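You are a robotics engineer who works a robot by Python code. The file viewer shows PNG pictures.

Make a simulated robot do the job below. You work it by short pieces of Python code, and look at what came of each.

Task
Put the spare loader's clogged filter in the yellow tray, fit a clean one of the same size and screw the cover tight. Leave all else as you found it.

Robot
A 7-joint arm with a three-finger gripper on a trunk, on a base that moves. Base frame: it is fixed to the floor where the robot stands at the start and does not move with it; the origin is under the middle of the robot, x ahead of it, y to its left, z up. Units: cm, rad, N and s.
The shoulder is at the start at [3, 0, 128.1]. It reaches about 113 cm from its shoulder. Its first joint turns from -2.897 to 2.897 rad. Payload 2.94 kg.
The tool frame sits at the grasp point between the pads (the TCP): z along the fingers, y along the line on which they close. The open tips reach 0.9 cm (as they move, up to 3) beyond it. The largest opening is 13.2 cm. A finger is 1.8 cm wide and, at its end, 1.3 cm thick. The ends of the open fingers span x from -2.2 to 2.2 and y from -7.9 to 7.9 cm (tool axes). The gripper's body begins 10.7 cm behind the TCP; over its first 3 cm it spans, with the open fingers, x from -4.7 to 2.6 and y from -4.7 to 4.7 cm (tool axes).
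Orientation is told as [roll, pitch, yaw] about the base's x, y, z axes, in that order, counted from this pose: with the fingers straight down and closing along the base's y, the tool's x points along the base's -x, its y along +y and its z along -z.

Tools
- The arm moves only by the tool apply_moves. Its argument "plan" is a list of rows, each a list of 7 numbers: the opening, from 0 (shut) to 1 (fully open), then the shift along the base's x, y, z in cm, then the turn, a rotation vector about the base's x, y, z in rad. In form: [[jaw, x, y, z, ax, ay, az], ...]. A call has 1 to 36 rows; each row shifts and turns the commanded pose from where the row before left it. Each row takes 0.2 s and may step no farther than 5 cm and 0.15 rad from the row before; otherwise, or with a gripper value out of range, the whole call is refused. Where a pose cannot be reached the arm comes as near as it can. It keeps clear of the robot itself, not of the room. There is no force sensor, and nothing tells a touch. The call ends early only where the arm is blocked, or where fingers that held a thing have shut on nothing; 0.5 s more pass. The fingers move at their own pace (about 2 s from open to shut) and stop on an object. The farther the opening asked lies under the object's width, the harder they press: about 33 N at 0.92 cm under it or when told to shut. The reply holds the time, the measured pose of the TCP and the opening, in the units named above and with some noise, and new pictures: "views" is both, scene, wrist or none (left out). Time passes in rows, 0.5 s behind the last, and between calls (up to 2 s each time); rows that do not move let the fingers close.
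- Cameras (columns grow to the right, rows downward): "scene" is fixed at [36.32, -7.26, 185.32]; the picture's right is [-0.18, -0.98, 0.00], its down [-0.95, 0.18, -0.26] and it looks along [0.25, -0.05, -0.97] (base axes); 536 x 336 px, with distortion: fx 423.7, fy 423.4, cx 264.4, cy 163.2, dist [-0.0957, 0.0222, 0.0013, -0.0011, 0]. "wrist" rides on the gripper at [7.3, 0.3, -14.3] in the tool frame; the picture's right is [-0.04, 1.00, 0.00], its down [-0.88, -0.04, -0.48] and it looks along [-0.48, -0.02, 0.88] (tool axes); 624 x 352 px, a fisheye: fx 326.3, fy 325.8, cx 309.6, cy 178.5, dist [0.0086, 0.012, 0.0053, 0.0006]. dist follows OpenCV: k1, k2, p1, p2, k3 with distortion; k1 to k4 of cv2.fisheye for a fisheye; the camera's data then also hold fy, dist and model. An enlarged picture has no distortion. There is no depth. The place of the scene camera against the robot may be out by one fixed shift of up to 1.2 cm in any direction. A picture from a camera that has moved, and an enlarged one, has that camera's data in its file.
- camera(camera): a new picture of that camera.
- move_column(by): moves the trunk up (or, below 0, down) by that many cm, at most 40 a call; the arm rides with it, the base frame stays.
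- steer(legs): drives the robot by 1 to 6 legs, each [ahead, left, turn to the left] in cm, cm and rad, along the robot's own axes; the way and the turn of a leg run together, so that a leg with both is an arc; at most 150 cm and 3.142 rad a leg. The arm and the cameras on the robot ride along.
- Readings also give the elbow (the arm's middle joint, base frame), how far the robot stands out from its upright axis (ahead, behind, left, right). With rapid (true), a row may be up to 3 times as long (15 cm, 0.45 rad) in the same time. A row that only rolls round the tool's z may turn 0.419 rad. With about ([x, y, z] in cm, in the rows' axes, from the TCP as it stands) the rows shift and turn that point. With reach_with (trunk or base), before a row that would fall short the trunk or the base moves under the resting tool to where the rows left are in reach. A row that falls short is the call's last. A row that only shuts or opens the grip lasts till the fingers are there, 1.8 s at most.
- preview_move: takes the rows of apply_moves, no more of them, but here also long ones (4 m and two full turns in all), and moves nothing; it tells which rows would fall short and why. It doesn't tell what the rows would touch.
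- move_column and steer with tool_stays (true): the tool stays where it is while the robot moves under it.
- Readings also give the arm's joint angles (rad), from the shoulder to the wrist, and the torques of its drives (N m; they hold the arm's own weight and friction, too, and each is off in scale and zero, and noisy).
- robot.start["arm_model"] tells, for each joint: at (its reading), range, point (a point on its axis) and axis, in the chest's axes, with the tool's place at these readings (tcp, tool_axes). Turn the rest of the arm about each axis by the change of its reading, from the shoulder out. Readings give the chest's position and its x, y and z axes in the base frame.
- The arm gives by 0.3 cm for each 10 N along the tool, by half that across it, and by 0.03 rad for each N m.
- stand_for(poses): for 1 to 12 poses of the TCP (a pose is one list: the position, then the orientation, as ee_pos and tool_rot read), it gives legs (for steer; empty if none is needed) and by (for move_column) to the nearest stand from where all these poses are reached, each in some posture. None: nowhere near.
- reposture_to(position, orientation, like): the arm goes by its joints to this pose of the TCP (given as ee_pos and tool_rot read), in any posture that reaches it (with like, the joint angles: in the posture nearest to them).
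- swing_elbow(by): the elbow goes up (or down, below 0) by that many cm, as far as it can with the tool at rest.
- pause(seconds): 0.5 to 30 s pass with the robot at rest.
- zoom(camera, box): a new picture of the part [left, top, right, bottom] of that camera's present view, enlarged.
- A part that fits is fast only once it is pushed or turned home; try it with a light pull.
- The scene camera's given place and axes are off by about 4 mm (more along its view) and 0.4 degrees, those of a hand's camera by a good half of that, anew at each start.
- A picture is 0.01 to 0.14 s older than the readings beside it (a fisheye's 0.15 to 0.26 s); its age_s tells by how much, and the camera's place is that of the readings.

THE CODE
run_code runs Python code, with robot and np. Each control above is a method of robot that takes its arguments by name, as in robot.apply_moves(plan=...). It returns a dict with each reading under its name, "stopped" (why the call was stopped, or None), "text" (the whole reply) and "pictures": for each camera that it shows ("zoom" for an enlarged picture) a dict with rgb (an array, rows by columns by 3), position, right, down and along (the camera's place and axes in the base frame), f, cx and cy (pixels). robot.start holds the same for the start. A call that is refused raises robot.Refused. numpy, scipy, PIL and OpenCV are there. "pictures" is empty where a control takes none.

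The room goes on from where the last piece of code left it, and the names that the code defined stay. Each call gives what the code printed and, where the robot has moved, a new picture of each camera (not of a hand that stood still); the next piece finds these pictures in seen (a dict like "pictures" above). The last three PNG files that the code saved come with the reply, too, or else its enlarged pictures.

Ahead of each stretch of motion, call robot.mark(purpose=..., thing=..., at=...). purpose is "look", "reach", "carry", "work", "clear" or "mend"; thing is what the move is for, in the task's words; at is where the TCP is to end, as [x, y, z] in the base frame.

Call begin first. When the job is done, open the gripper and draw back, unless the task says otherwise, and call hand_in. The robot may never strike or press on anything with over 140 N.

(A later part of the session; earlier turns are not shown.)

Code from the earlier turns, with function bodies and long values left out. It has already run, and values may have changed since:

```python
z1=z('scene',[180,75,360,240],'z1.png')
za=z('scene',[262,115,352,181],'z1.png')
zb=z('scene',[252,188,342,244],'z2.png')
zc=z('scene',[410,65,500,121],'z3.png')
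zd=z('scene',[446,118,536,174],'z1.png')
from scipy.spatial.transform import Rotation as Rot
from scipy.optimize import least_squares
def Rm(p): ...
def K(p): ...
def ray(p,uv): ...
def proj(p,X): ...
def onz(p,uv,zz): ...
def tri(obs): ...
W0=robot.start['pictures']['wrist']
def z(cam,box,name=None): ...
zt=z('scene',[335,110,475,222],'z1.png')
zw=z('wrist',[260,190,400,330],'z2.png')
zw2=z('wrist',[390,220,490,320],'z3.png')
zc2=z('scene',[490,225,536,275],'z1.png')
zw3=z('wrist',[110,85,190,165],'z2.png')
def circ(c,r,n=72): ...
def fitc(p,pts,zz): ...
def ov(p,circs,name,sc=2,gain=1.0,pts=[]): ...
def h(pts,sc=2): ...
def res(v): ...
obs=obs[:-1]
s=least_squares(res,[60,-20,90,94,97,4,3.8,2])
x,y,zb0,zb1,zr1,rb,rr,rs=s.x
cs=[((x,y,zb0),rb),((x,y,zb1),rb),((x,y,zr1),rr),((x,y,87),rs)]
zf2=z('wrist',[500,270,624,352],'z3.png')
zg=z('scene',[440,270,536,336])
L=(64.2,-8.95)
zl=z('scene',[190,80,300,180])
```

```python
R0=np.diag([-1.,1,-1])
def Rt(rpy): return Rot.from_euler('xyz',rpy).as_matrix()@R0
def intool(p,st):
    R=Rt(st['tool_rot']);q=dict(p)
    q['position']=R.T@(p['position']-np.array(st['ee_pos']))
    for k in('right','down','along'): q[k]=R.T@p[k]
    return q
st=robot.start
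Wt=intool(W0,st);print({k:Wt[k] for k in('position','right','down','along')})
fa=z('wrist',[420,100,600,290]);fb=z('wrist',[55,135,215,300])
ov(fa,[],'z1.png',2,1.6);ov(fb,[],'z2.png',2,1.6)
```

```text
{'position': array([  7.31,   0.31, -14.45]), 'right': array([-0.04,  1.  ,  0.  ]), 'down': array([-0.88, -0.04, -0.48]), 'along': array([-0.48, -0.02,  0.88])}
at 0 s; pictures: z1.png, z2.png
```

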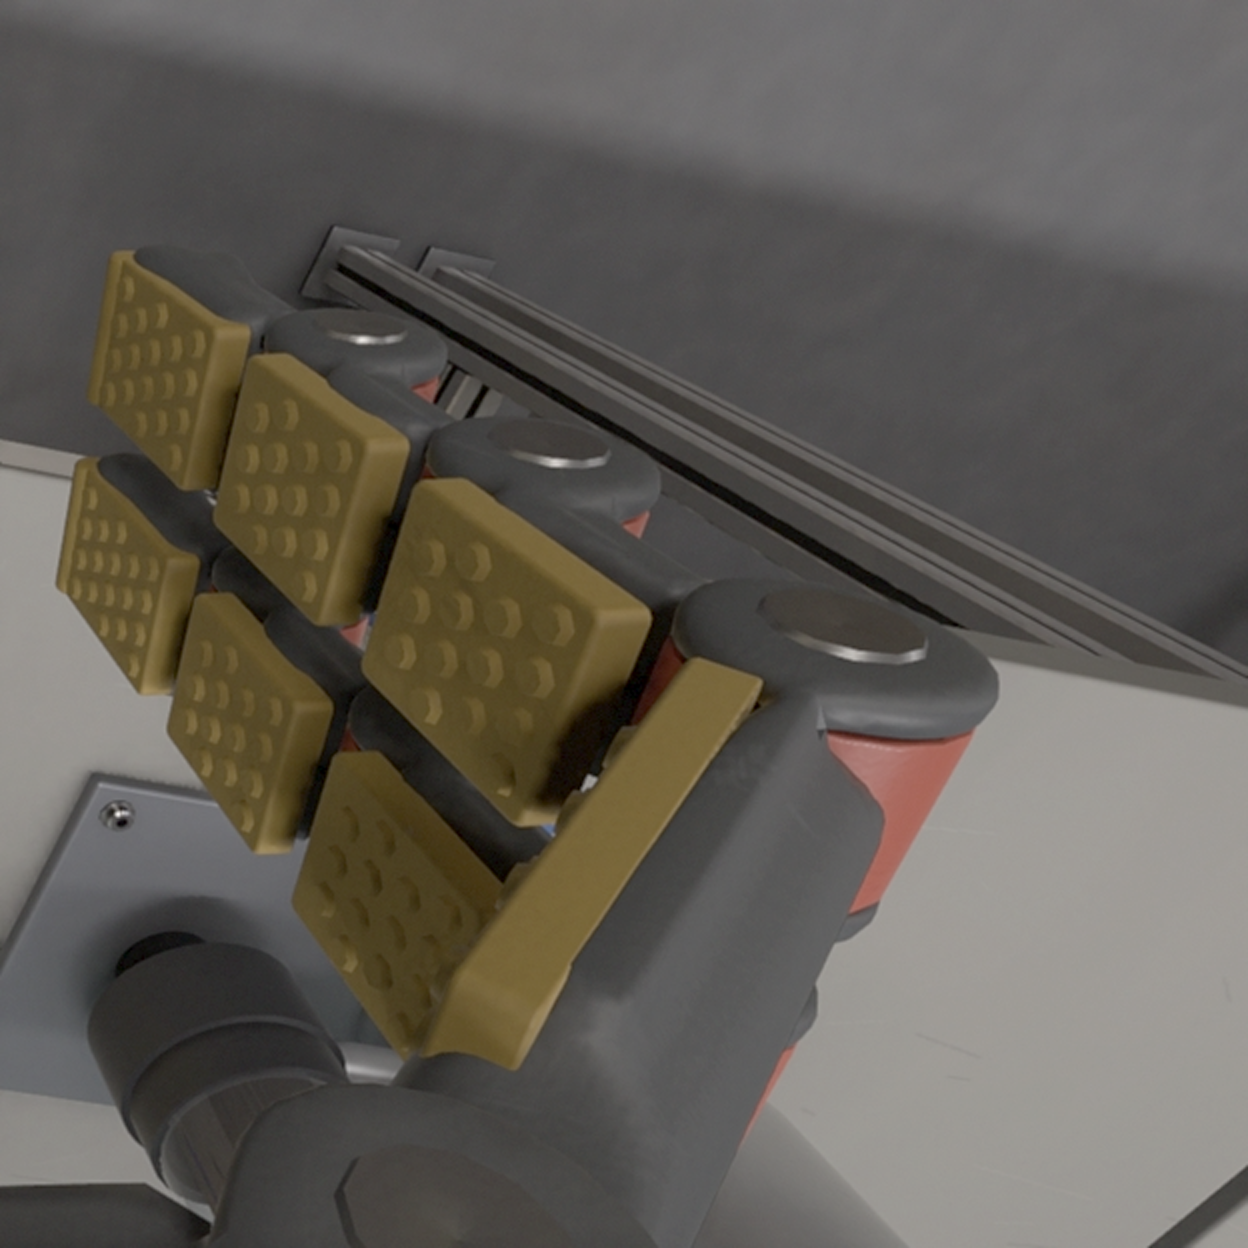

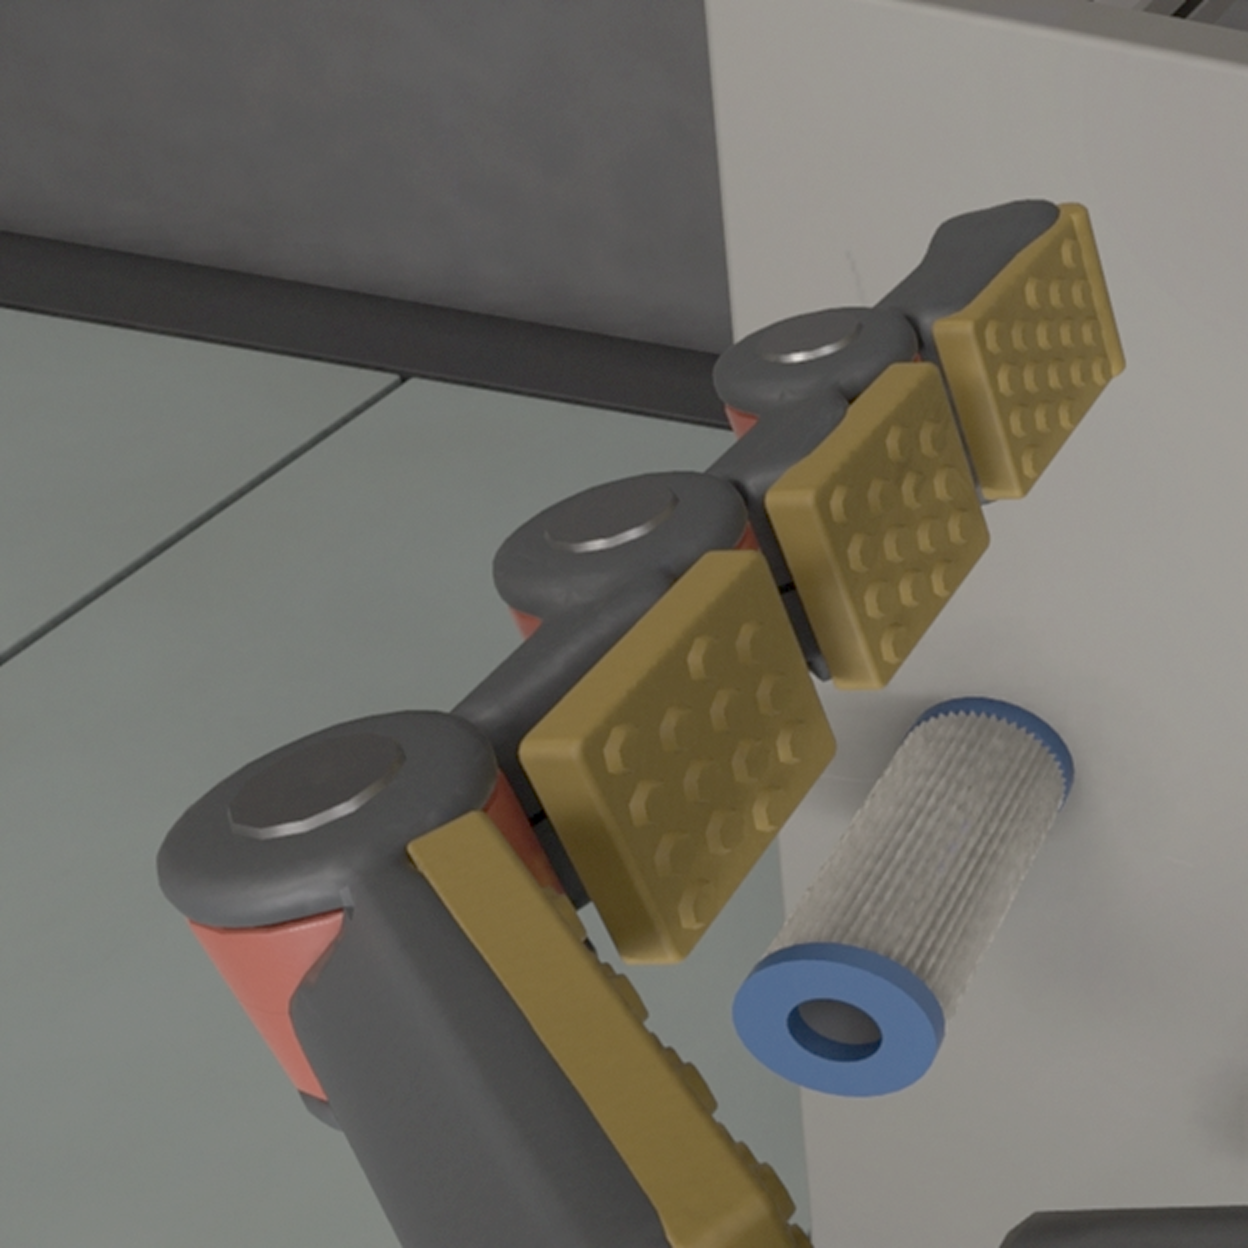

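```python
def onx(p,uv,xx):
    d=ray(p,uv).reshape(-1,3);o=p['position'];t=(xx-o[0])/d[:,0];return o+d*t[:,None]
print(onx(intool(fa,st),h([(112,255),(358,326),(548,441),(843,622),(997,690),(660,480),(446,355),(460,1215)]),2.25))
print(onx(intool(fb,st),h([(1085,208),(812,338),(612,512),(317,783),(158,860),(494,570),(714,378)]),0.95))
def pv(rows):
    r=robot.preview_move(plan=[list(map(float,x)) for x in rows]);print(r['text']);return r
r=pv([[.45,36.5,25.2,0,0,0,-2.6],[.45,0,0,-8,0,0,0],[0,0,0,0,0,0,2.5],[0,0,0,0,0,0,2.5],[0,0,0,12,0,0,0]])
print(r.keys())
```

```text
[[  2.25   6.79   0.65]
 [  2.25   8.24  -1.81]
 [  2.25   8.36  -4.45]
 [  2.25   8.45  -7.14]
 [  2.25   8.7   -7.88]
 [  2.25   8.72  -5.17]
 [  2.25   8.62  -2.61]
 [  2.25   3.73 -11.06]]
[[ 0.95 -6.5   0.61]
 [ 0.95 -7.91 -1.93]
 [ 0.95 -8.05 -4.51]
 [ 0.95 -8.1  -7.22]
 [ 0.95 -8.54 -7.78]
 [ 0.95 -8.45 -5.17]
 [ 0.95 -8.39 -2.57]]
every row is in reach
dict_keys(['stopped', 'text', 'every row is in reach', 'pictures'])
at 0 s; pictures: scene, wrist
```

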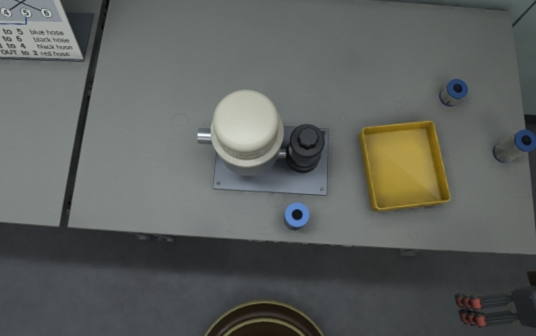

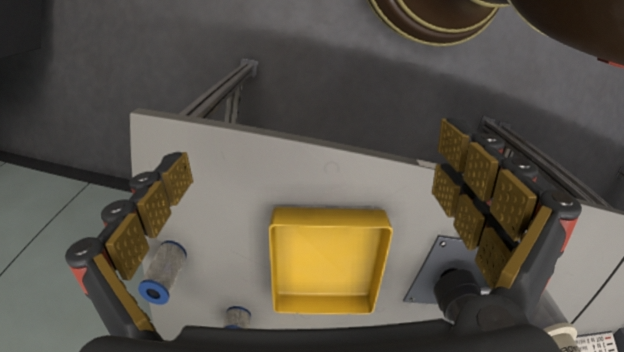

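```python
cmd=np.array([24.76,-46.17,113.56,0.0]);jaw=1.0
log=[]
def show(r):
    print('t',r['time_s'],'pos',r['ee_pos'],'rot',r['tool_rot'],'gap',r['finger_gap'],'stopped',r['stopped'])
    print('   q',r['joint angles'],'tau',r['joint torques'],'cmd',np.round(cmd,3).tolist())
def path(wps,v=3.5,w=0.14,rnd=3.0,ramp=2.0):
    P=[cmd.copy()]+[np.array(p,float) for p in wps]
    pts=[P[0]]
    for i in range(1,len(P)-1):
        a,b,c=P[i-1],P[i],P[i+1]
        la=max(np.linalg.norm((b-a)[:3]),1e-6);lc=max(np.linalg.norm((c-b)[:3]),1e-6)
        rr=rnd[i-1] if hasattr(rnd,'__len__') else rnd
        p0=b+(a-b)*min(rr/la,.5);p1=b+(c-b)*min(rr/lc,.5)
        for t in np.linspace(0,1,12): pts.append((1-t)**2*p0+2*t*(1-t)*b+t*t*p1)
    pts.append(P[-1]);pts=np.array(pts)
    d=np.diff(pts,axis=0);c=np.r_[0,np.cumsum(np.maximum(np.linalg.norm(d[:,:3],axis=1)/v,np.abs(d[:,3])/w)+1e-9)]
    T=c[-1];n=1
    while True:
        k=np.arange(n);sp=np.minimum(1,np.minimum(k+1,n-k)/(ramp+1))
        if sp.sum()>=T: break
        n+=1
    s=np.cumsum(sp)/sp.sum()*T
    return np.stack([np.interp(s,c,pts[:,j]) for j in range(4)],1)
def run(Q,j=None,views='none',**kw):
    global cmd,jaw,last
    Q=np.array(Q,float).reshape(-1,4)
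    J=np.full(len(Q),jaw) if j is None else (np.full(len(Q),j) if np.isscalar(j) else np.array(j))
    D=np.diff(np.vstack([cmd,Q]),axis=0)
    rows=[[float(J[i]),*map(float,D[i,:3]),0.,0.,float(D[i,3])] for i in range(len(Q))]
    for i in range(0,len(rows),36):
        r=robot.apply_moves(plan=rows[i:i+36],views=views,**kw)
        cmd=Q[min(i+36,len(Q))-1].copy();jaw=float(J[min(i+36,len(Q))-1]);last=r;log.append((cmd.copy(),r));show(r)
        if r['stopped']: print(r['text']);break
    return r
H=np.array([61.25,-20.9])
Q=path([[59.5,-23.5,112.5,-2.7],[*H,111.5,-2.976]])
print(len(Q))
robot.mark(purpose='reach',thing='filter cover',at=[61.25,-20.9,105.5])
r=run(Q,5.7/13.2)
st1=r
w1=z('wrist',[220,120,400,300],'z1.png')
```

```text
24
t 6.0 pos [61.17, -20.72, 111.71] rot [0.004, -0.005, -2.975] gap 5.77 stopped None
   q [0.342, 0.339, 0.466, 1.445, -0.002, 0.888, 2.634] tau [0.56, -32.34, -15.45, -18.25, -0.08, -0.34, 0.09] cmd [61.25, -20.9, 111.5, -2.976]
at 6 s; pictures: scene, wrist, z1.png
```

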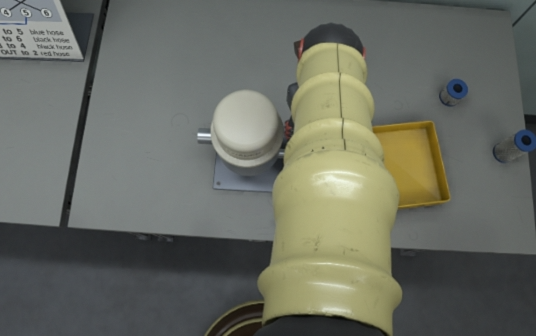

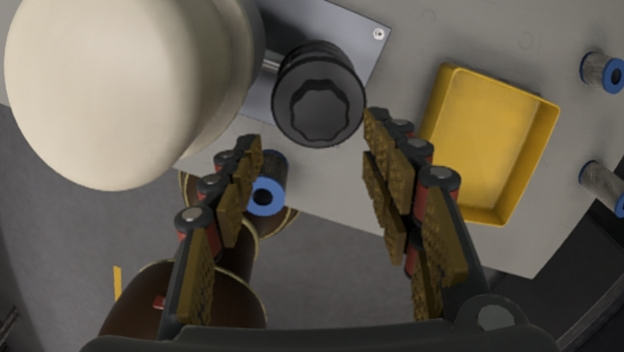

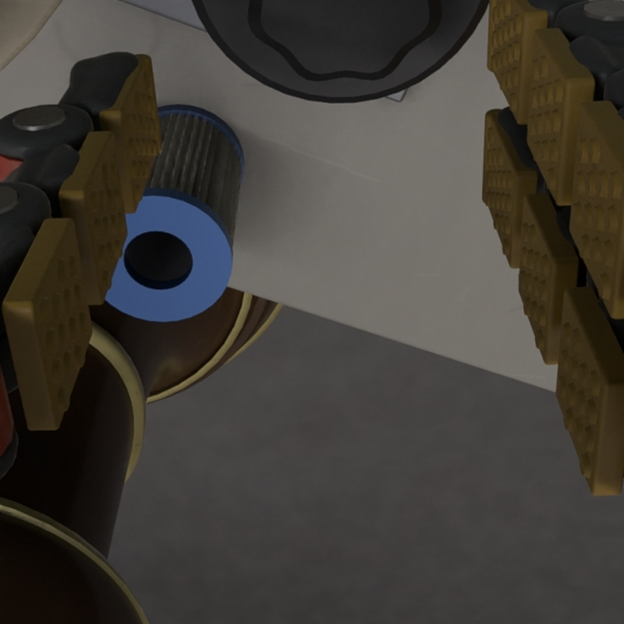

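```python
w2=z('wrist',[258,32,378,152]);ov(w2,[((*H,102.2),3.64),((*H,105),1.89)],'z1.png',2,1.8)
print(w2['position'],w2['along'],w2['right'])
w3=z('wrist',[235,140,305,222]);ov(w3,[],'z2.png',1,1.5)
w4=z('wrist',[350,10,410,70]);ov(w4,[],'z3.png',1,1.0)
```

```text
[ 68.46 -19.8  126.13] [-0.48 -0.06 -0.88] [ 0.12 -0.99  0.  ]
at 6 s; pictures: z1.png, z2.png, z3.png
```

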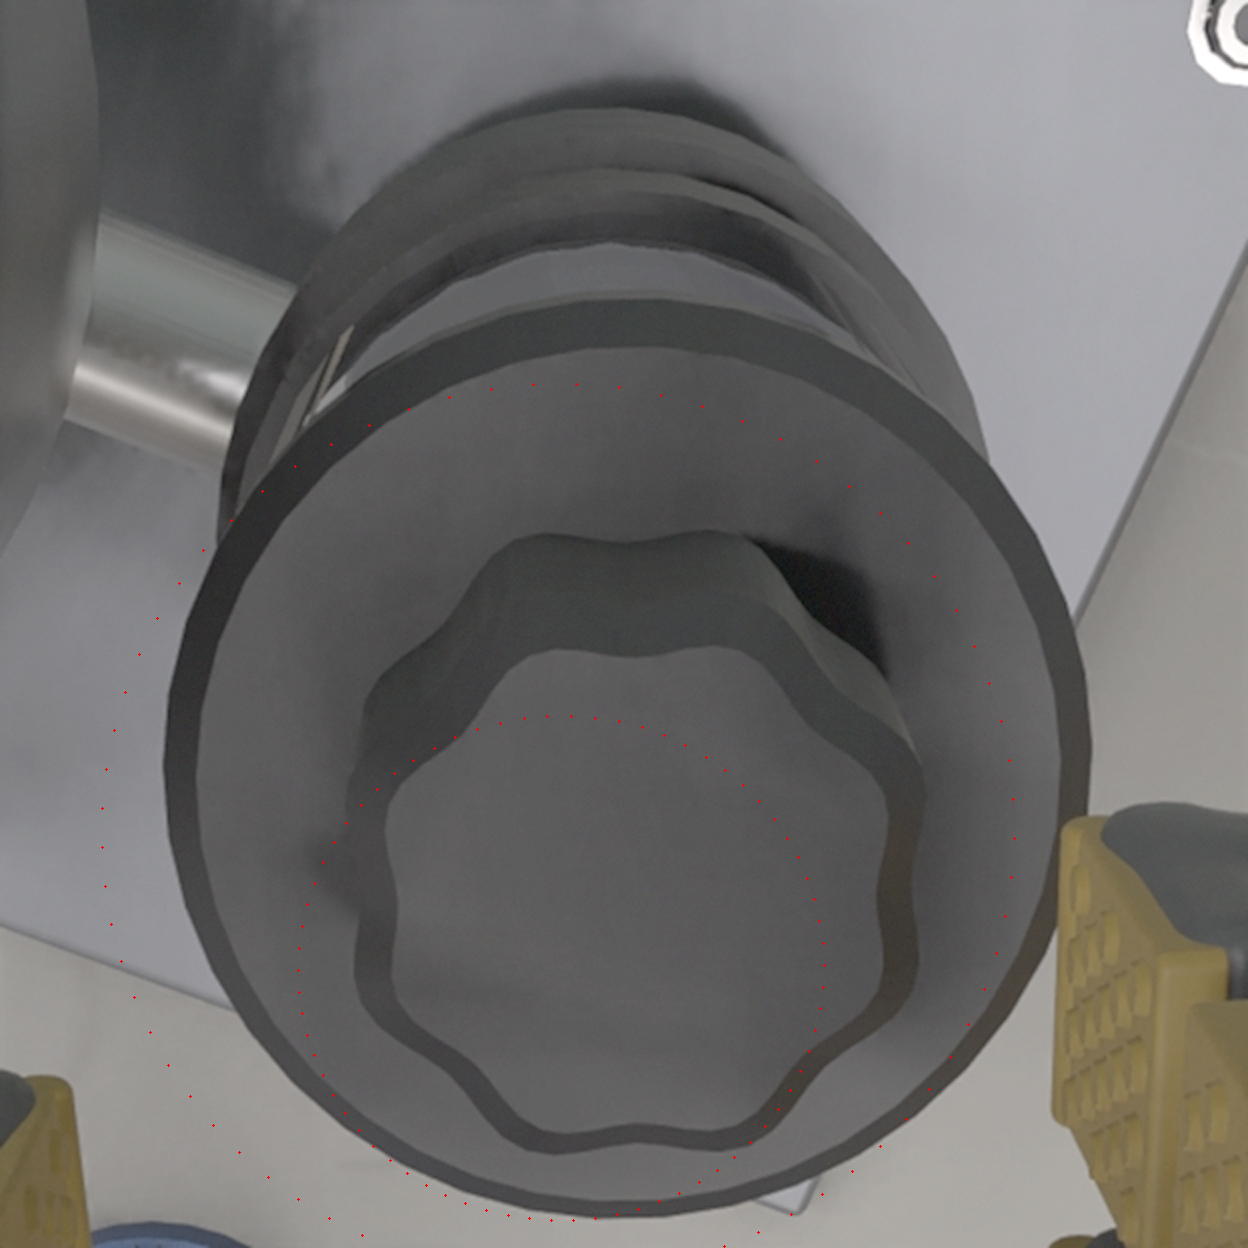

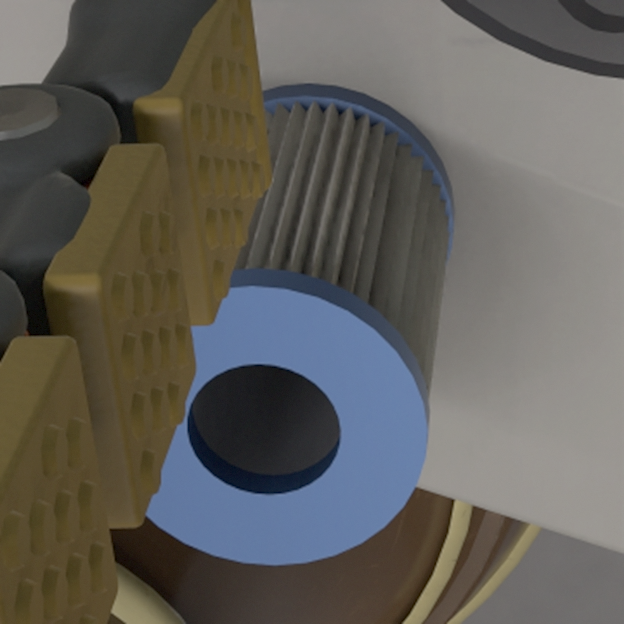

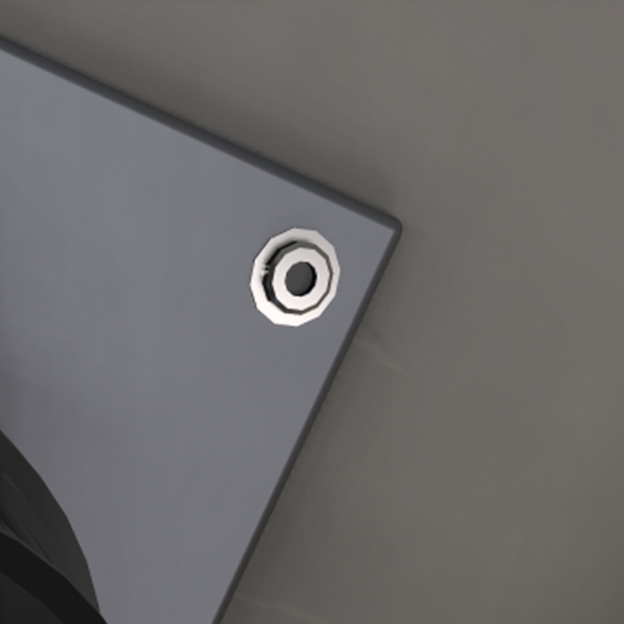

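```python
w5=z('wrist',[410,55,570,230]);ov(w5,[],'z1.png',2,1.0)
w6=z('wrist',[564,40,624,100]);ov(w6,[],'z2.png',1,1.3)
w7=z('wrist',[500,240,570,310]);ov(w7,[],'z3.png',1,1.3)
```

```text
at 6 s; pictures: z1.png, z2.png, z3.png
```

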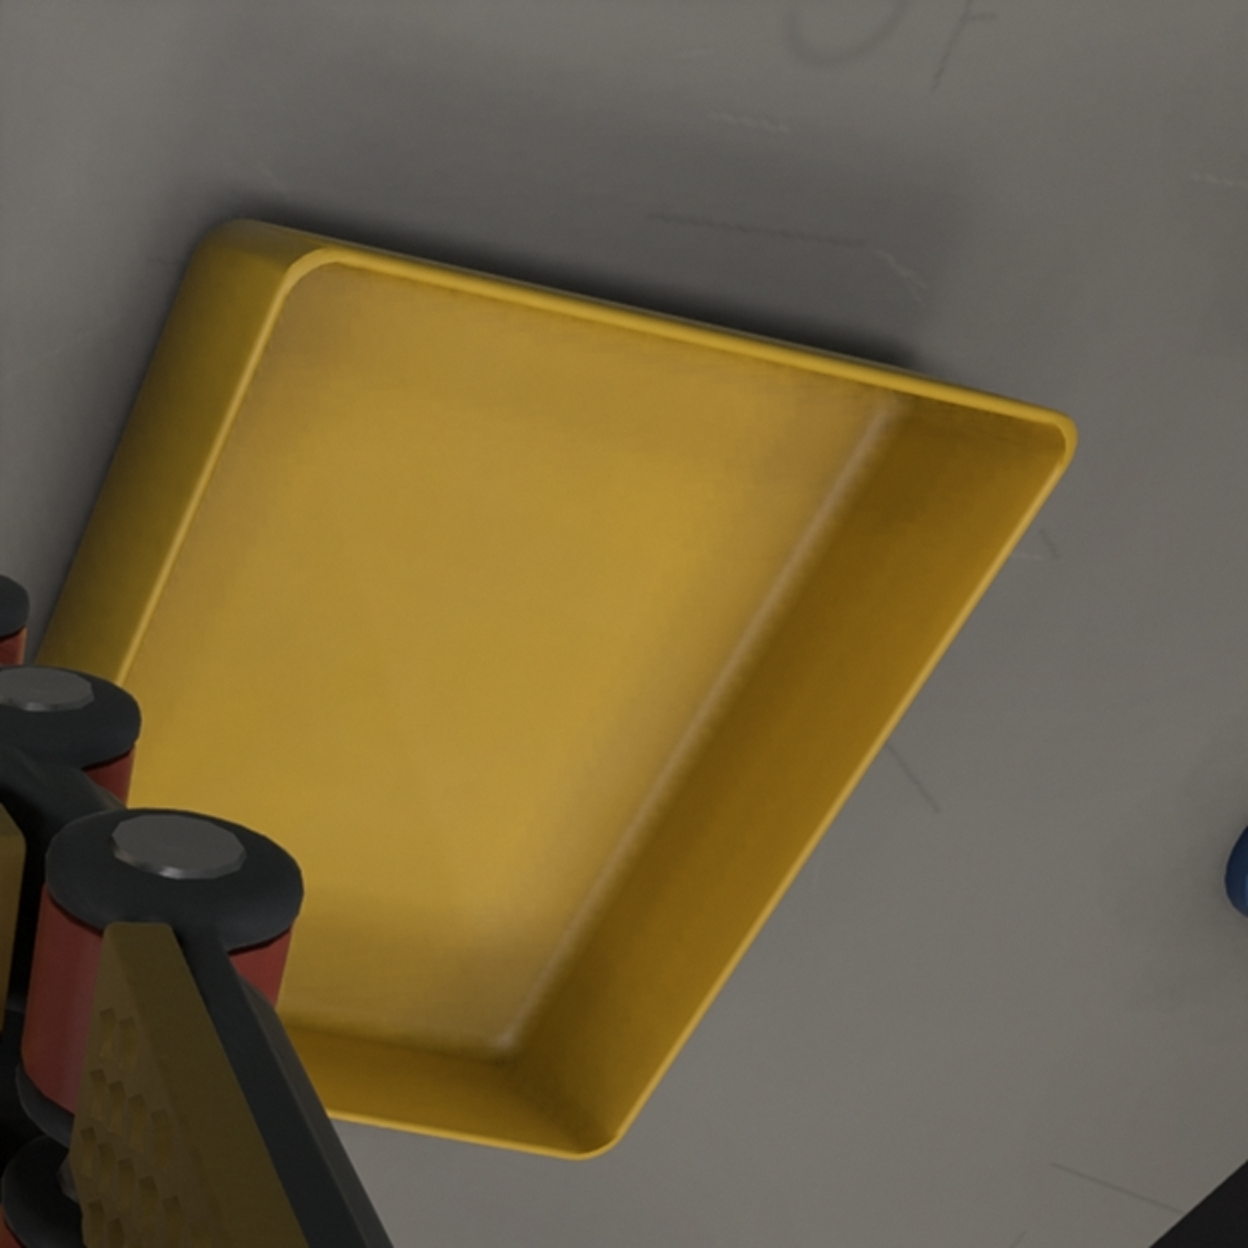

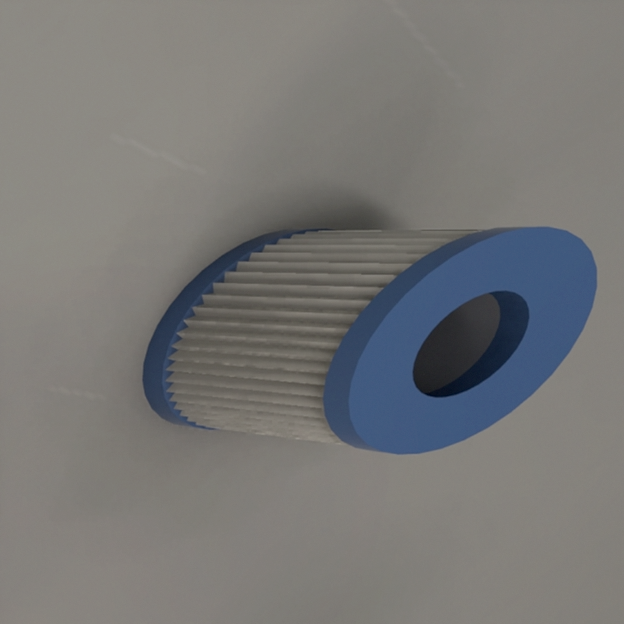

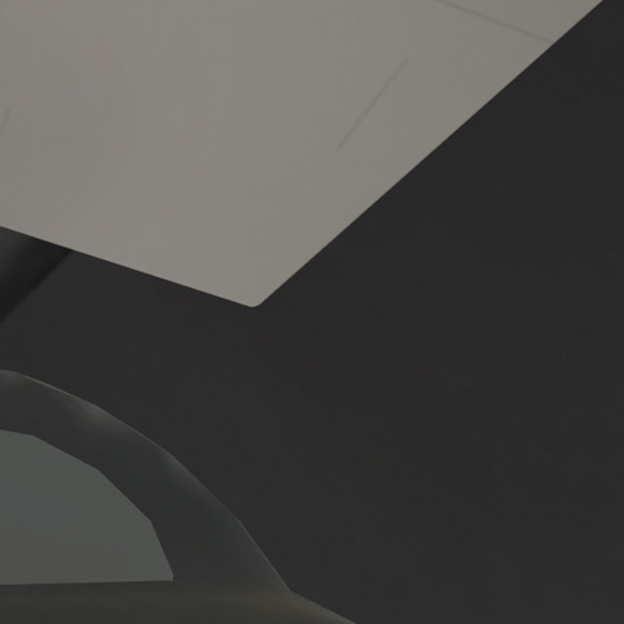

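```python
fa1=z('wrist',[345,95,485,275]);fb1=z('wrist',[160,120,280,260])
ov(fa1,[],'z1.png',2,1.6);ov(fb1,[],'z2.png',2,1.6);ov(zt,[],'z3.png',2,1.0)
```

```text
at 6 s; pictures: z1.png, z2.png, z3.png
```

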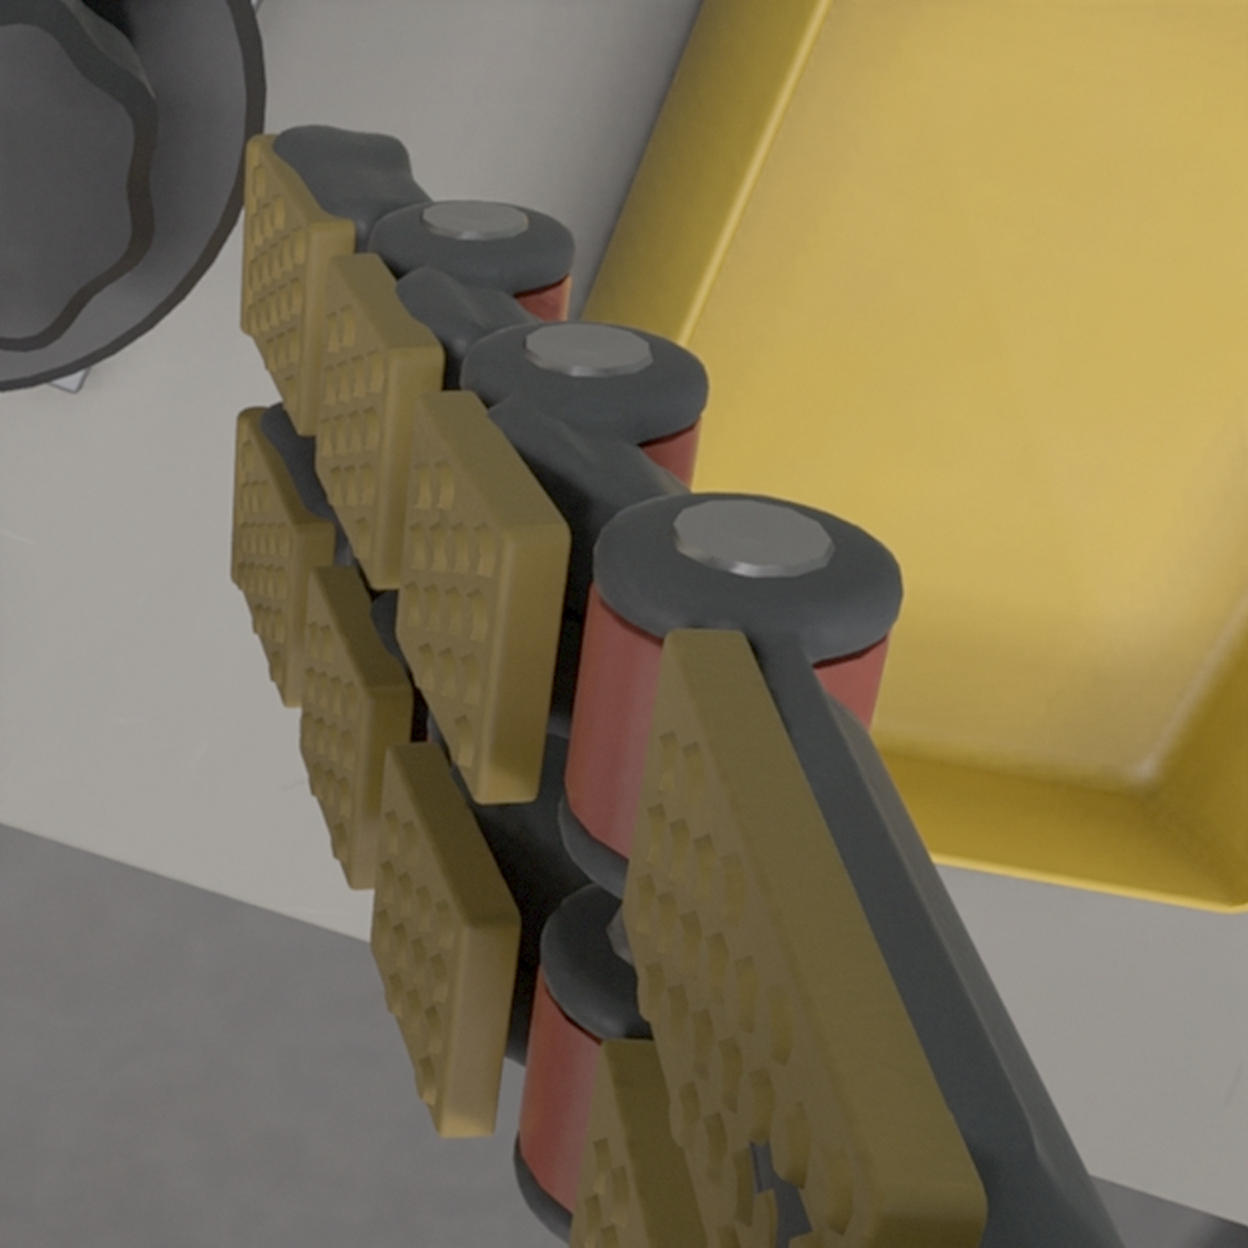

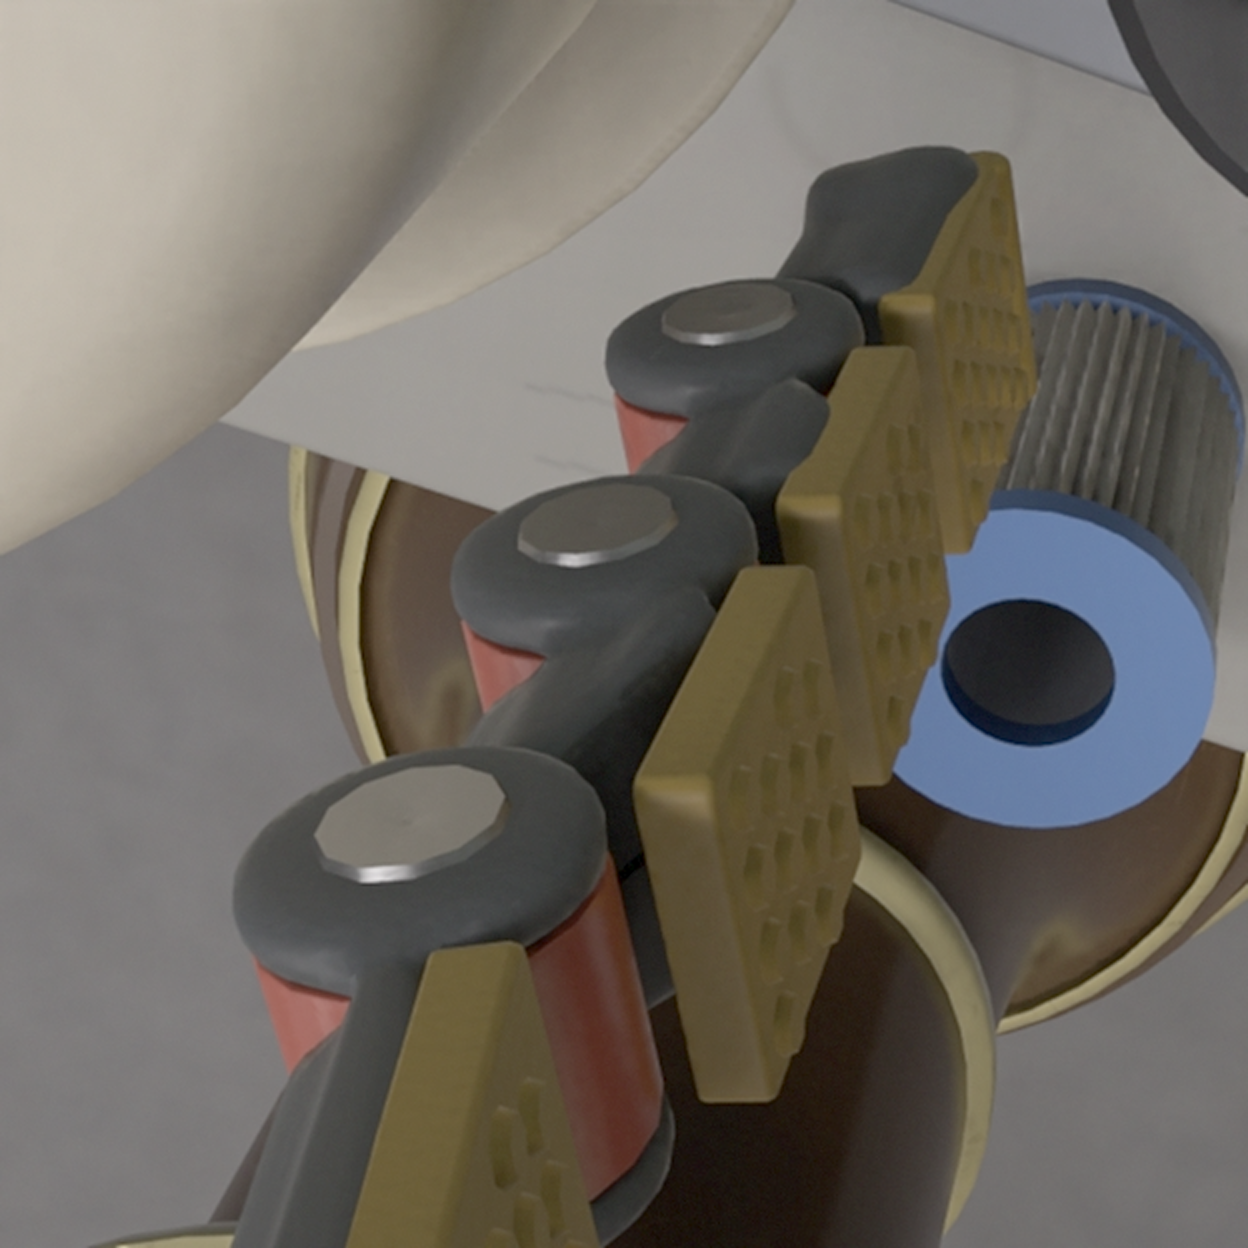

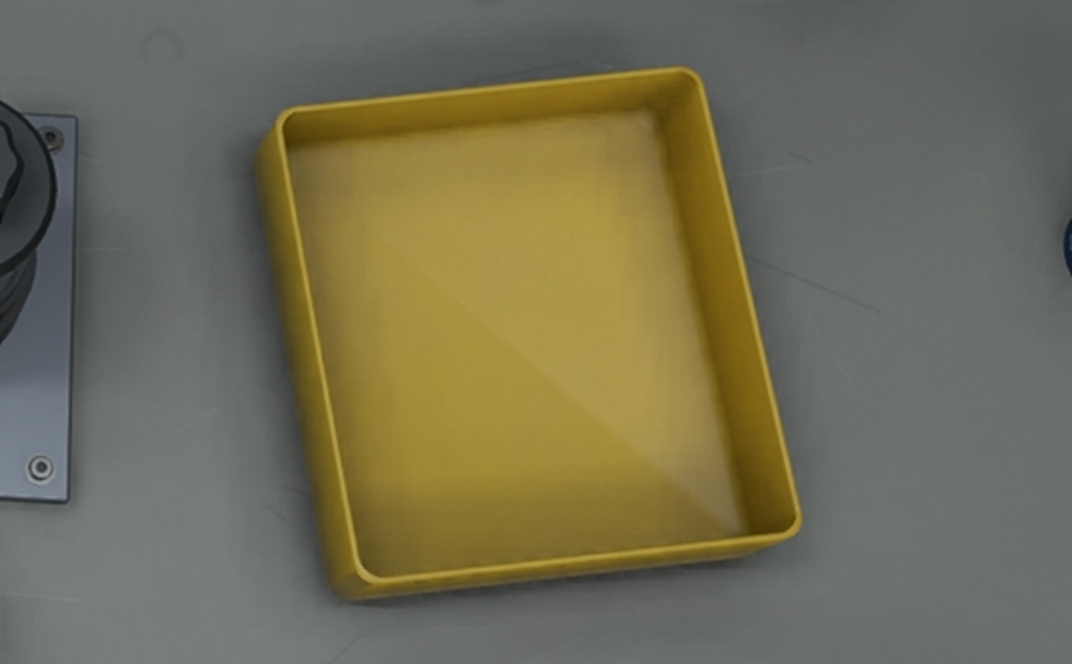

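```python
for p in (w1,w2,w3,w4,w5): print(p['position'],np.round(p['along'],4).tolist(),np.round(p['right'],4).tolist())
for p in (W0,zw,zw2,fa): print(p['position'],np.round(p['along'],4).tolist(),np.round(p['right'],4).tolist())
q=intool(w2,st1);print({k:np.round(q[k],4).tolist() for k in('position','right','down','along')})
print({k:np.round(Wt[k],4).tolist() for k in('position','right','down','along')})
for i in range(5):
    r=robot.camera(camera='wrist');print(r['text'].replace('\n',' | ')[:200])
```

```text
[ 68.46 -19.8  126.13] [-0.4757, -0.0598, -0.8775] [0.1212, -0.9926, 0.002]
[ 68.46 -19.8  126.13] [-0.4757, -0.0598, -0.8775] [0.1212, -0.9926, 0.002]
[ 68.46 -19.8  126.13] [-0.4757, -0.0598, -0.8775] [0.1212, -0.9926, 0.002]
[ 68.46 -19.8  126.13] [-0.4757, -0.0598, -0.8775] [0.1212, -0.9926, 0.002]
[ 68.46 -19.8  126.13] [-0.4757, -0.0598, -0.8775] [0.1212, -0.9926, 0.002]
[ 17.48 -45.91 128.03] [0.4743, -0.0199, -0.8801] [0.0432, 0.9991, 0.0007]
[ 17.48 -45.91 128.03] [0.4743, -0.0199, -0.8801] [0.0432, 0.9991, 0.0007]
[ 17.48 -45.91 128.03] [0.4743, -0.0199, -0.8801] [0.0432, 0.9991, 0.0007]
[ 17.48 -45.91 128.03] [0.4743, -0.0199, -0.8801] [0.0432, 0.9991, 0.0007]
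{'position': [7.2694, 0.3594, -14.4552], 'right': [-0.0451, 0.999, 0.0022], 'down': [-0.879, -0.0386, -0.4753], 'along': [-0.4746, -0.0234, 0.8798]}
{'position': [7.3087, 0.3106, -14.4545], 'right': [-0.0442, 0.9991, 0.0022], 'down': [-0.8783, -0.0378, -0.4766], 'along': [-0.476, -0.023, 0.8791]}
taken
taken
taken
taken
taken
at 6 s; pictures: none, as the robot has not moved
```

```python
CT=np.array([7.29,0.335,-14.455]);RC=(Rm(Wt)+Rm(q))/2;u_,s_,v_=np.linalg.svd(RC);RC=u_@v_
def toolpose(p):
    u_,s_,v_=np.linalg.svd(Rm(p));R=u_@v_@RC.T
    return p['position']-R@CT,R
def setp(p,pos,R):
    q=dict(p);q['position']=pos;q['right'],q['down'],q['along']=R.T;return q
def isscene(p): return p['position'][2]>170
CAL=np.zeros(12)
def cal(p,c=None):
    c=CAL if c is None else c
    if isscene(p): return setp(p,p['position']+c[:3],Rot.from_rotvec(c[3:6]).as_matrix()@Rm(p))
    t,R=toolpose(p)
    return setp(p,t+R@(CT+c[6:9]),R@Rot.from_rotvec(c[9:12]).as_matrix()@RC)
def calT(p,c=None):
    c=CAL if c is None else c
    return setp(p,CT+c[6:9],Rot.from_rotvec(c[9:12]).as_matrix()@RC)
def cc(p,pts,zz): return proj(p,fitc(p,pts,zz)[0])
knob1=h([(548,649),(735,647),(883,795),(878,988),(737,1131),(545,1133),(396,1000),(392,800)])
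knob0=h([(550,126),(620,153),(645,221),(615,286),(546,305),(481,282),(455,214),(483,150)])
disk1=h([(630,346),(197,770),(1060,755),(630,1201),(320,473),(935,466)])
disk0=h([(374,250),(535,98),(702,258),(540,411)])
OB={'screwN':[(zt,h((41,467))),(zw2,h((577,308))),(zb,(414,8))],
'screwF':[(za,h((701,175))),(zw2,h((272,879))),(w4,(301,278))],
'tNL':[(zt,h((366,576))),(zw,(554,161))],
'tNR':[(zt,h((794,531))),(zw,(65,148)),(w5,h((600,1151)))],
'tFL':[(zt,h((284,114))),(zw,(489,527)),(w5,h((308,262)))],
'tFR':[(zt,h((693,73))),(zw,(75,519)),(w5,h((1069,425)))],
'Dtop':[(zd,(474,134)),(fb,h((834,1030)))],
'Ctop':[(zc,(280.5,141)),(w6,(472,344))],
'Btop':[(zb,(268,156.5)),(w3,cc(w3,[(188,425),(263,364),(341,430),(267,494)],94))],
'tc':[(zc2,(467,192)),(zw3,(187,250)),(w7,(255,306))],
'knob':[(za,cc(za,knob0,105)),(w2,cc(w2,knob1,105))],
'disk':[(za,cc(za,disk0,102.5)),(w2,cc(w2,disk1,102.5))]}
# finger caps: (pair-side pic,uv),(single-side pic,uv), optional scene
FC=[((fa,h((358,325))),(fb,h((811,336))),[h((256,240)),h((303,396))]),
((fa,h((549,439))),(fb,h((611,509))),[h((325,247)),h((371,409))]),
((fa,h((843,620))),(fb,h((316,780))),[h((402,258)),h((448,426))]),
((fa1,h((476,217))),(fb1,h((727,309))),None),
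((fa1,h((589,346))),(fb1,h((596,520))),None),
((fa1,h((754,533))),(fb1,h((410,817))),None)]
def BA():
    names=list(OB);X0=np.array([tri(OB[n])[0] for n in names])
    F0=np.array([onx(calT(f[0][0],np.zeros(12)),f[0][1],2.25)[0,1:] for f in FC])
    t0,Rw0=toolpose(W0)
    def ang(p,uv,X):
        d=X-p['position'];d/=np.linalg.norm(d);return np.cross(d,ray(p,uv))
    def f(v):
        c=v[:12];xa,xb=v[12:14];X=v[14:14+X0.size].reshape(-1,3);F=v[14+X0.size:].reshape(-1,2)
        r=[c[:3]/.8,c[3:6]/.007,c[6:9]/.2,c[9:12]/.004,[(xa-2.25)/.08,(xb-.95)/.08,(xa-xb-1.3)/.04]]
        for n,x in zip(names,X):
            for p,uv in OB[n]: r.append(ang(cal(p,c),uv,x)/(.0007 if isscene(p) else .0015))
        for (a,b,s),(y,zz) in zip(FC,F):
            r.append(ang(calT(a[0],c),a[1],np.array([xa,y,zz]))/.003);r.append(ang(calT(b[0],c),b[1],np.array([xb,-y,zz]))/.003)
            if s is not None:
                for uv,xx in zip(s,(-xa,xa-2*xb)): r.append(ang(cal(zg,c),uv,t0+Rw0@[xx,y,zz])/.001)
        return np.concatenate(r)
    s=least_squares(f,np.r_[np.zeros(12),2.25,.95,X0.ravel(),F0.ravel()],loss='soft_l1',x_scale='jac')
    sd=np.sqrt(np.diag(np.linalg.inv(s.jac.T@s.jac)))
    print('cal',np.round(s.x[:14],4).tolist(),'rms',np.sqrt((s.fun**2).mean()),'max',np.abs(s.fun).max())
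    X=s.x[14:14+X0.size].reshape(-1,3)
    for n,x,e in zip(names,X,sd[14:14+X0.size].reshape(-1,3)): print(n,x,e)
    print(s.x[14+X0.size:].reshape(-1,2))
    return s.x[:12],dict(zip(names,X))
CAL,PT=BA()
print(fitc(cal(w2),knob1,PT['knob'][2]),fitc(cal(za),knob0,PT['knob'][2]))
print(fitc(cal(w2),disk1,PT['disk'][2]),fitc(cal(za),disk0,PT['disk'][2]))
print('tips',onx(calT(fa1),h([(255,136)]),2.1),onx(calT(fb1),h([(1000,154)]),.8),onx(calT(fa),h([(115,252)]),2.1),onx(calT(fb),h([(1082,205)]),.8))
print(toolpose(w2))
```

```text
cal [0.0404, 0.023, 0.9178, -0.0007, -0.0015, -0.0039, -0.1329, -0.1572, 0.0381, 0.0, 0.0021, 0.0002, 2.2654, 0.9639] rms 0.32219681857684823 max 1.719866926947081
screwN [ 53.49 -24.52  87.38] [0.1  0.06 0.31]
screwF [ 67.41 -28.08  87.44] [0.09 0.06 0.33]
tNL [ 46.25 -35.47  90.96] [0.09 0.06 0.3 ]
tNR [ 44.85 -52.6   91.05] [0.07 0.09 0.28]
tFL [ 65.36 -36.89  91.16] [0.08 0.1  0.31]
tFR [ 64.12 -54.15  90.9 ] [0.08 0.12 0.28]
Dtop [ 54.11 -72.34  96.49] [0.14 0.18 0.3 ]
Ctop [ 71.23 -62.92  91.75] [0.11 0.24 0.33]
Btop [ 47.86 -16.75  94.04] [0.1  0.06 0.27]
tc [ 28.19 -72.75  86.17] [0.12 0.19 0.35]
knob [ 61.69 -21.24 104.69] [0.08 0.04 0.28]
disk [ 61.72 -21.24 102.2 ] [0.08 0.04 0.28]
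[[ 7.93 -2.05]
 [ 8.02 -4.64]
 [ 8.08 -7.29]
 [ 4.21  0.04]
 [ 4.27 -2.58]
 [ 4.34 -5.2 ]]
(array([ 61.69, -21.24, 104.69]), np.float64(1.903), np.float64(0.03)) (array([ 61.69, -21.22, 104.69]), np.float64(1.948), np.float64(0.06))
(array([ 61.72, -21.24, 102.2 ]), np.float64(3.41), np.float64(0.02)) (array([ 61.72, -21.23, 102.2 ]), np.float64(3.425), np.float64(0.01))
tips [[2.1  3.01 2.99]] [[ 0.8  -3.01  2.94]] [[2.1  6.78 0.92]] [[ 0.8  -6.75  0.86]]
(array([ 61.16, -20.74, 111.7 ]), array([[ 0.99,  0.17, -0.  ],
       [ 0.17, -0.99, -0.  ],
       [-0.  ,  0.  , -1.  ]]))
at 6 s; pictures: none, as the robot has not moved
```

```python
def lobes(p,pts,zz):
    P=onz(cal(p),pts,zz);c=P.mean(0);a=np.arctan2(P[:,1]-c[1],P[:,0]-c[0]);return c,np.degrees(np.angle(np.exp(8j*a).mean())/8)
print(lobes(w2,knob1,104.69))
H=np.array([61.70,-21.24])
Q=path([[61.78,-21.38,108.5,-2.976],[61.78,-21.38,105.45,-2.976]],v=2.0,rnd=1.5,ramp=1)
r=run(Q);st2=r
w8=z('wrist',[235,75,385,225]);ov(cal(w8),[((*H,102.2),3.41),((*H,104.69),1.9)],'z1.png',2,1.8);print(toolpose(w8)[0])
```

```text
(array([ 61.71, -21.25, 104.69]), np.float64(-14.641184156044144))
t 7.7 pos [61.64, -21.22, 105.62] rot [0.002, -0.007, -2.973] gap 5.77 stopped None
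   q [0.349, 0.414, 0.506, 1.426, -0.002, 0.796, 2.628] tau [0.0, -34.23, -15.46, -17.19, 0.09, -0.57, 0.09] cmd [61.78, -21.38, 105.45, -2.976]
[ 61.47 -21.34 105.7 ]
at 8 s; pictures: scene, wrist, z1.png
```

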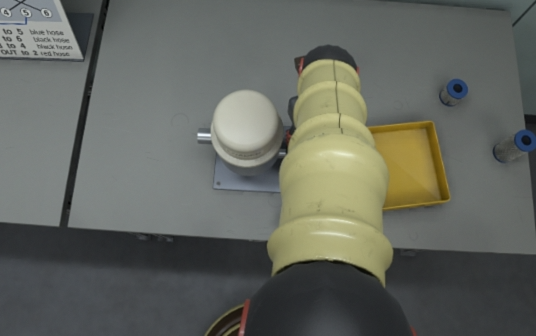

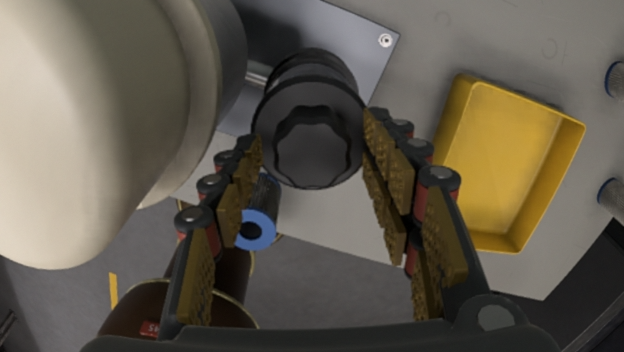

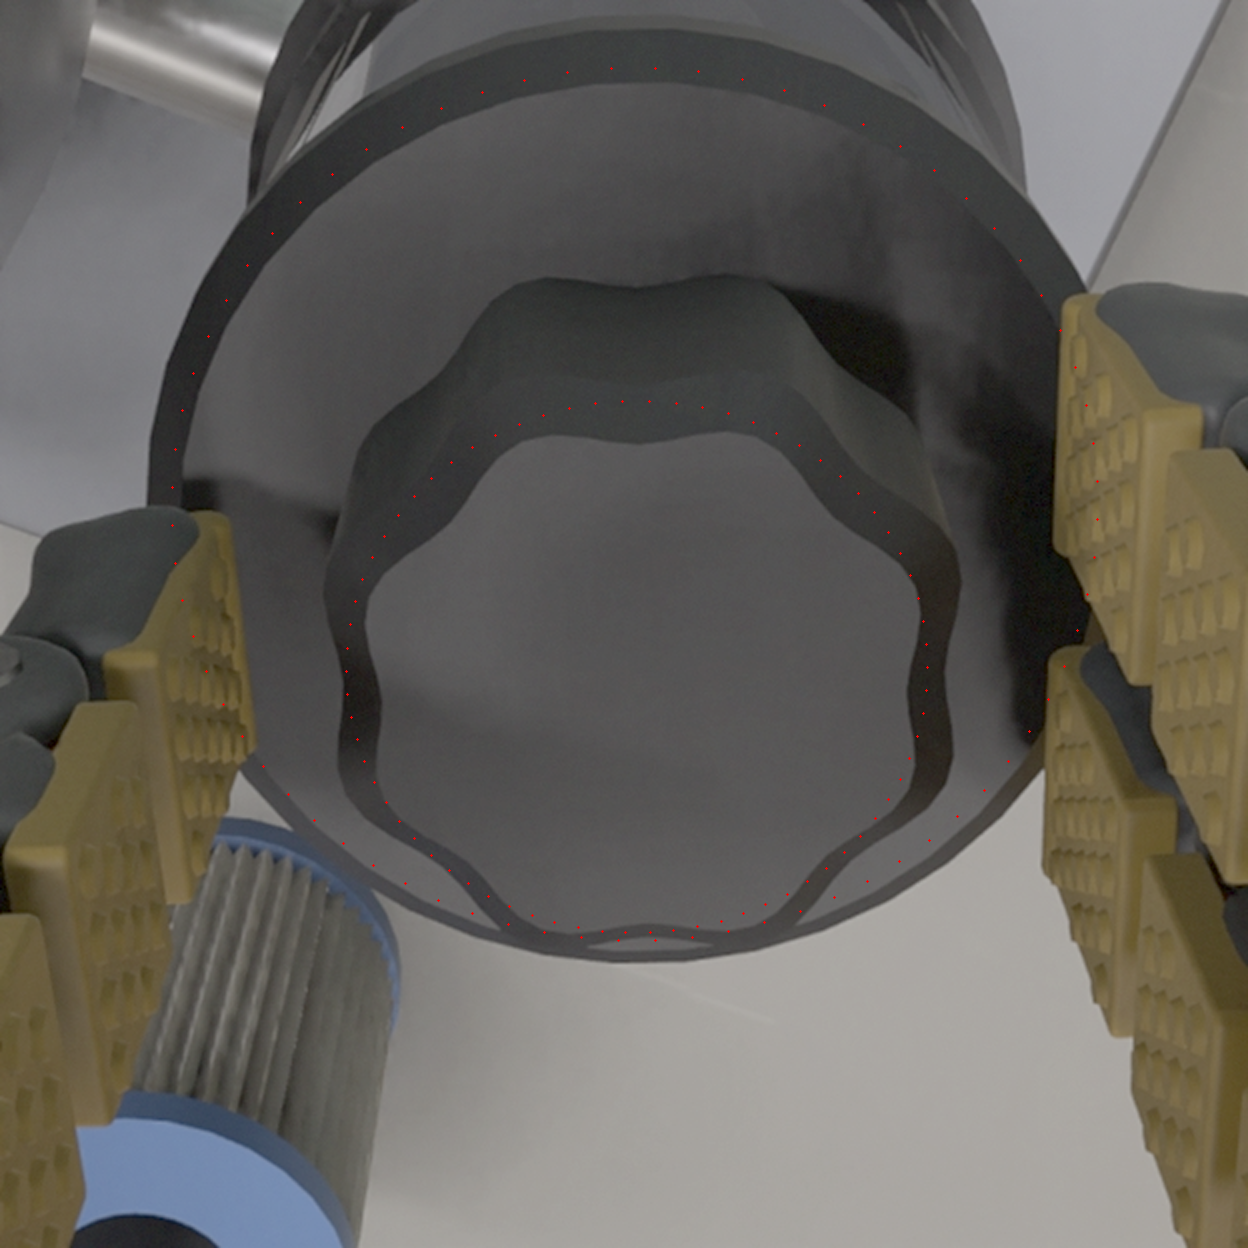

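```python
def fitT(p,pts,rad):
    q=calT(p)
    zz=2.0
    for i in range(6):
        c,r,e=fitc(q,pts,zz);zz=q['position'][2]+(zz-q['position'][2])*rad/r
    return fitc(q,pts,zz)
disk2=h([(635,83),(182,480),(290,230),(980,225),(640,940),(1050,330),(420,128),(850,128),(900,865),(400,880)])
knob2=h([(545,435),(745,433),(912,584),(910,785),(750,928),(545,931),(382,795),(372,590)])
print(fitT(w8,disk2,3.41),fitT(w8,knob2,1.903))
print(fitT(w2,disk1,3.41),fitT(w2,knob1,1.903))
```

```text
(array([ 0.13, -0.06,  3.71]), np.float64(3.41), np.float64(0.02)) (array([ 0.11, -0.02,  1.06]), np.float64(1.903), np.float64(0.01))
(array([0.5 , 0.54, 9.51]), np.float64(3.41), np.float64(0.02)) (array([0.46, 0.55, 7.03]), np.float64(1.903), np.float64(0.02))
at 8 s; pictures: none, as the robot has not moved
```

```python
tgt=cmd+[0.11,0.04,-0.2,0]
r=run([tgt,tgt],[jaw,0.0])
wg0=z('wrist',[235,45,385,195]);ov(wg0,[],'z1.png',1,1.8)
robot.mark(purpose='work',thing='filter cover',at=[61.7,-21.24,105.7])
r=run(path([cmd+[0,0,0.05,1.4]],ramp=2))
wg1=z('wrist',[235,45,385,195]);ov(wg1,[],'z2.png',1,1.8)
```

```text
t 9.1 pos [61.69, -21.19, 105.52] rot [0.002, 0.0, -2.976] gap 4.0 stopped None
   q [0.347, 0.417, 0.508, 1.422, -0.002, 0.789, 2.628] tau [-0.38, -33.19, -16.46, -18.46, 0.42, -0.83, 0.06] cmd [61.89, -21.34, 105.25, -2.976]
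t 11.9 pos [61.77, -21.23, 105.6] rot [0.001, -0.002, -1.578] gap 4.0 stopped None
   q [0.347, 0.415, 0.508, 1.422, 0.0, 0.789, 1.229] tau [-1.83, -32.41, -14.71, -15.74, 1.25, -0.14, -0.01] cmd [61.89, -21.34, 105.3, -1.576]
at 12 s; pictures: scene, wrist, z1.png, z2.png
```

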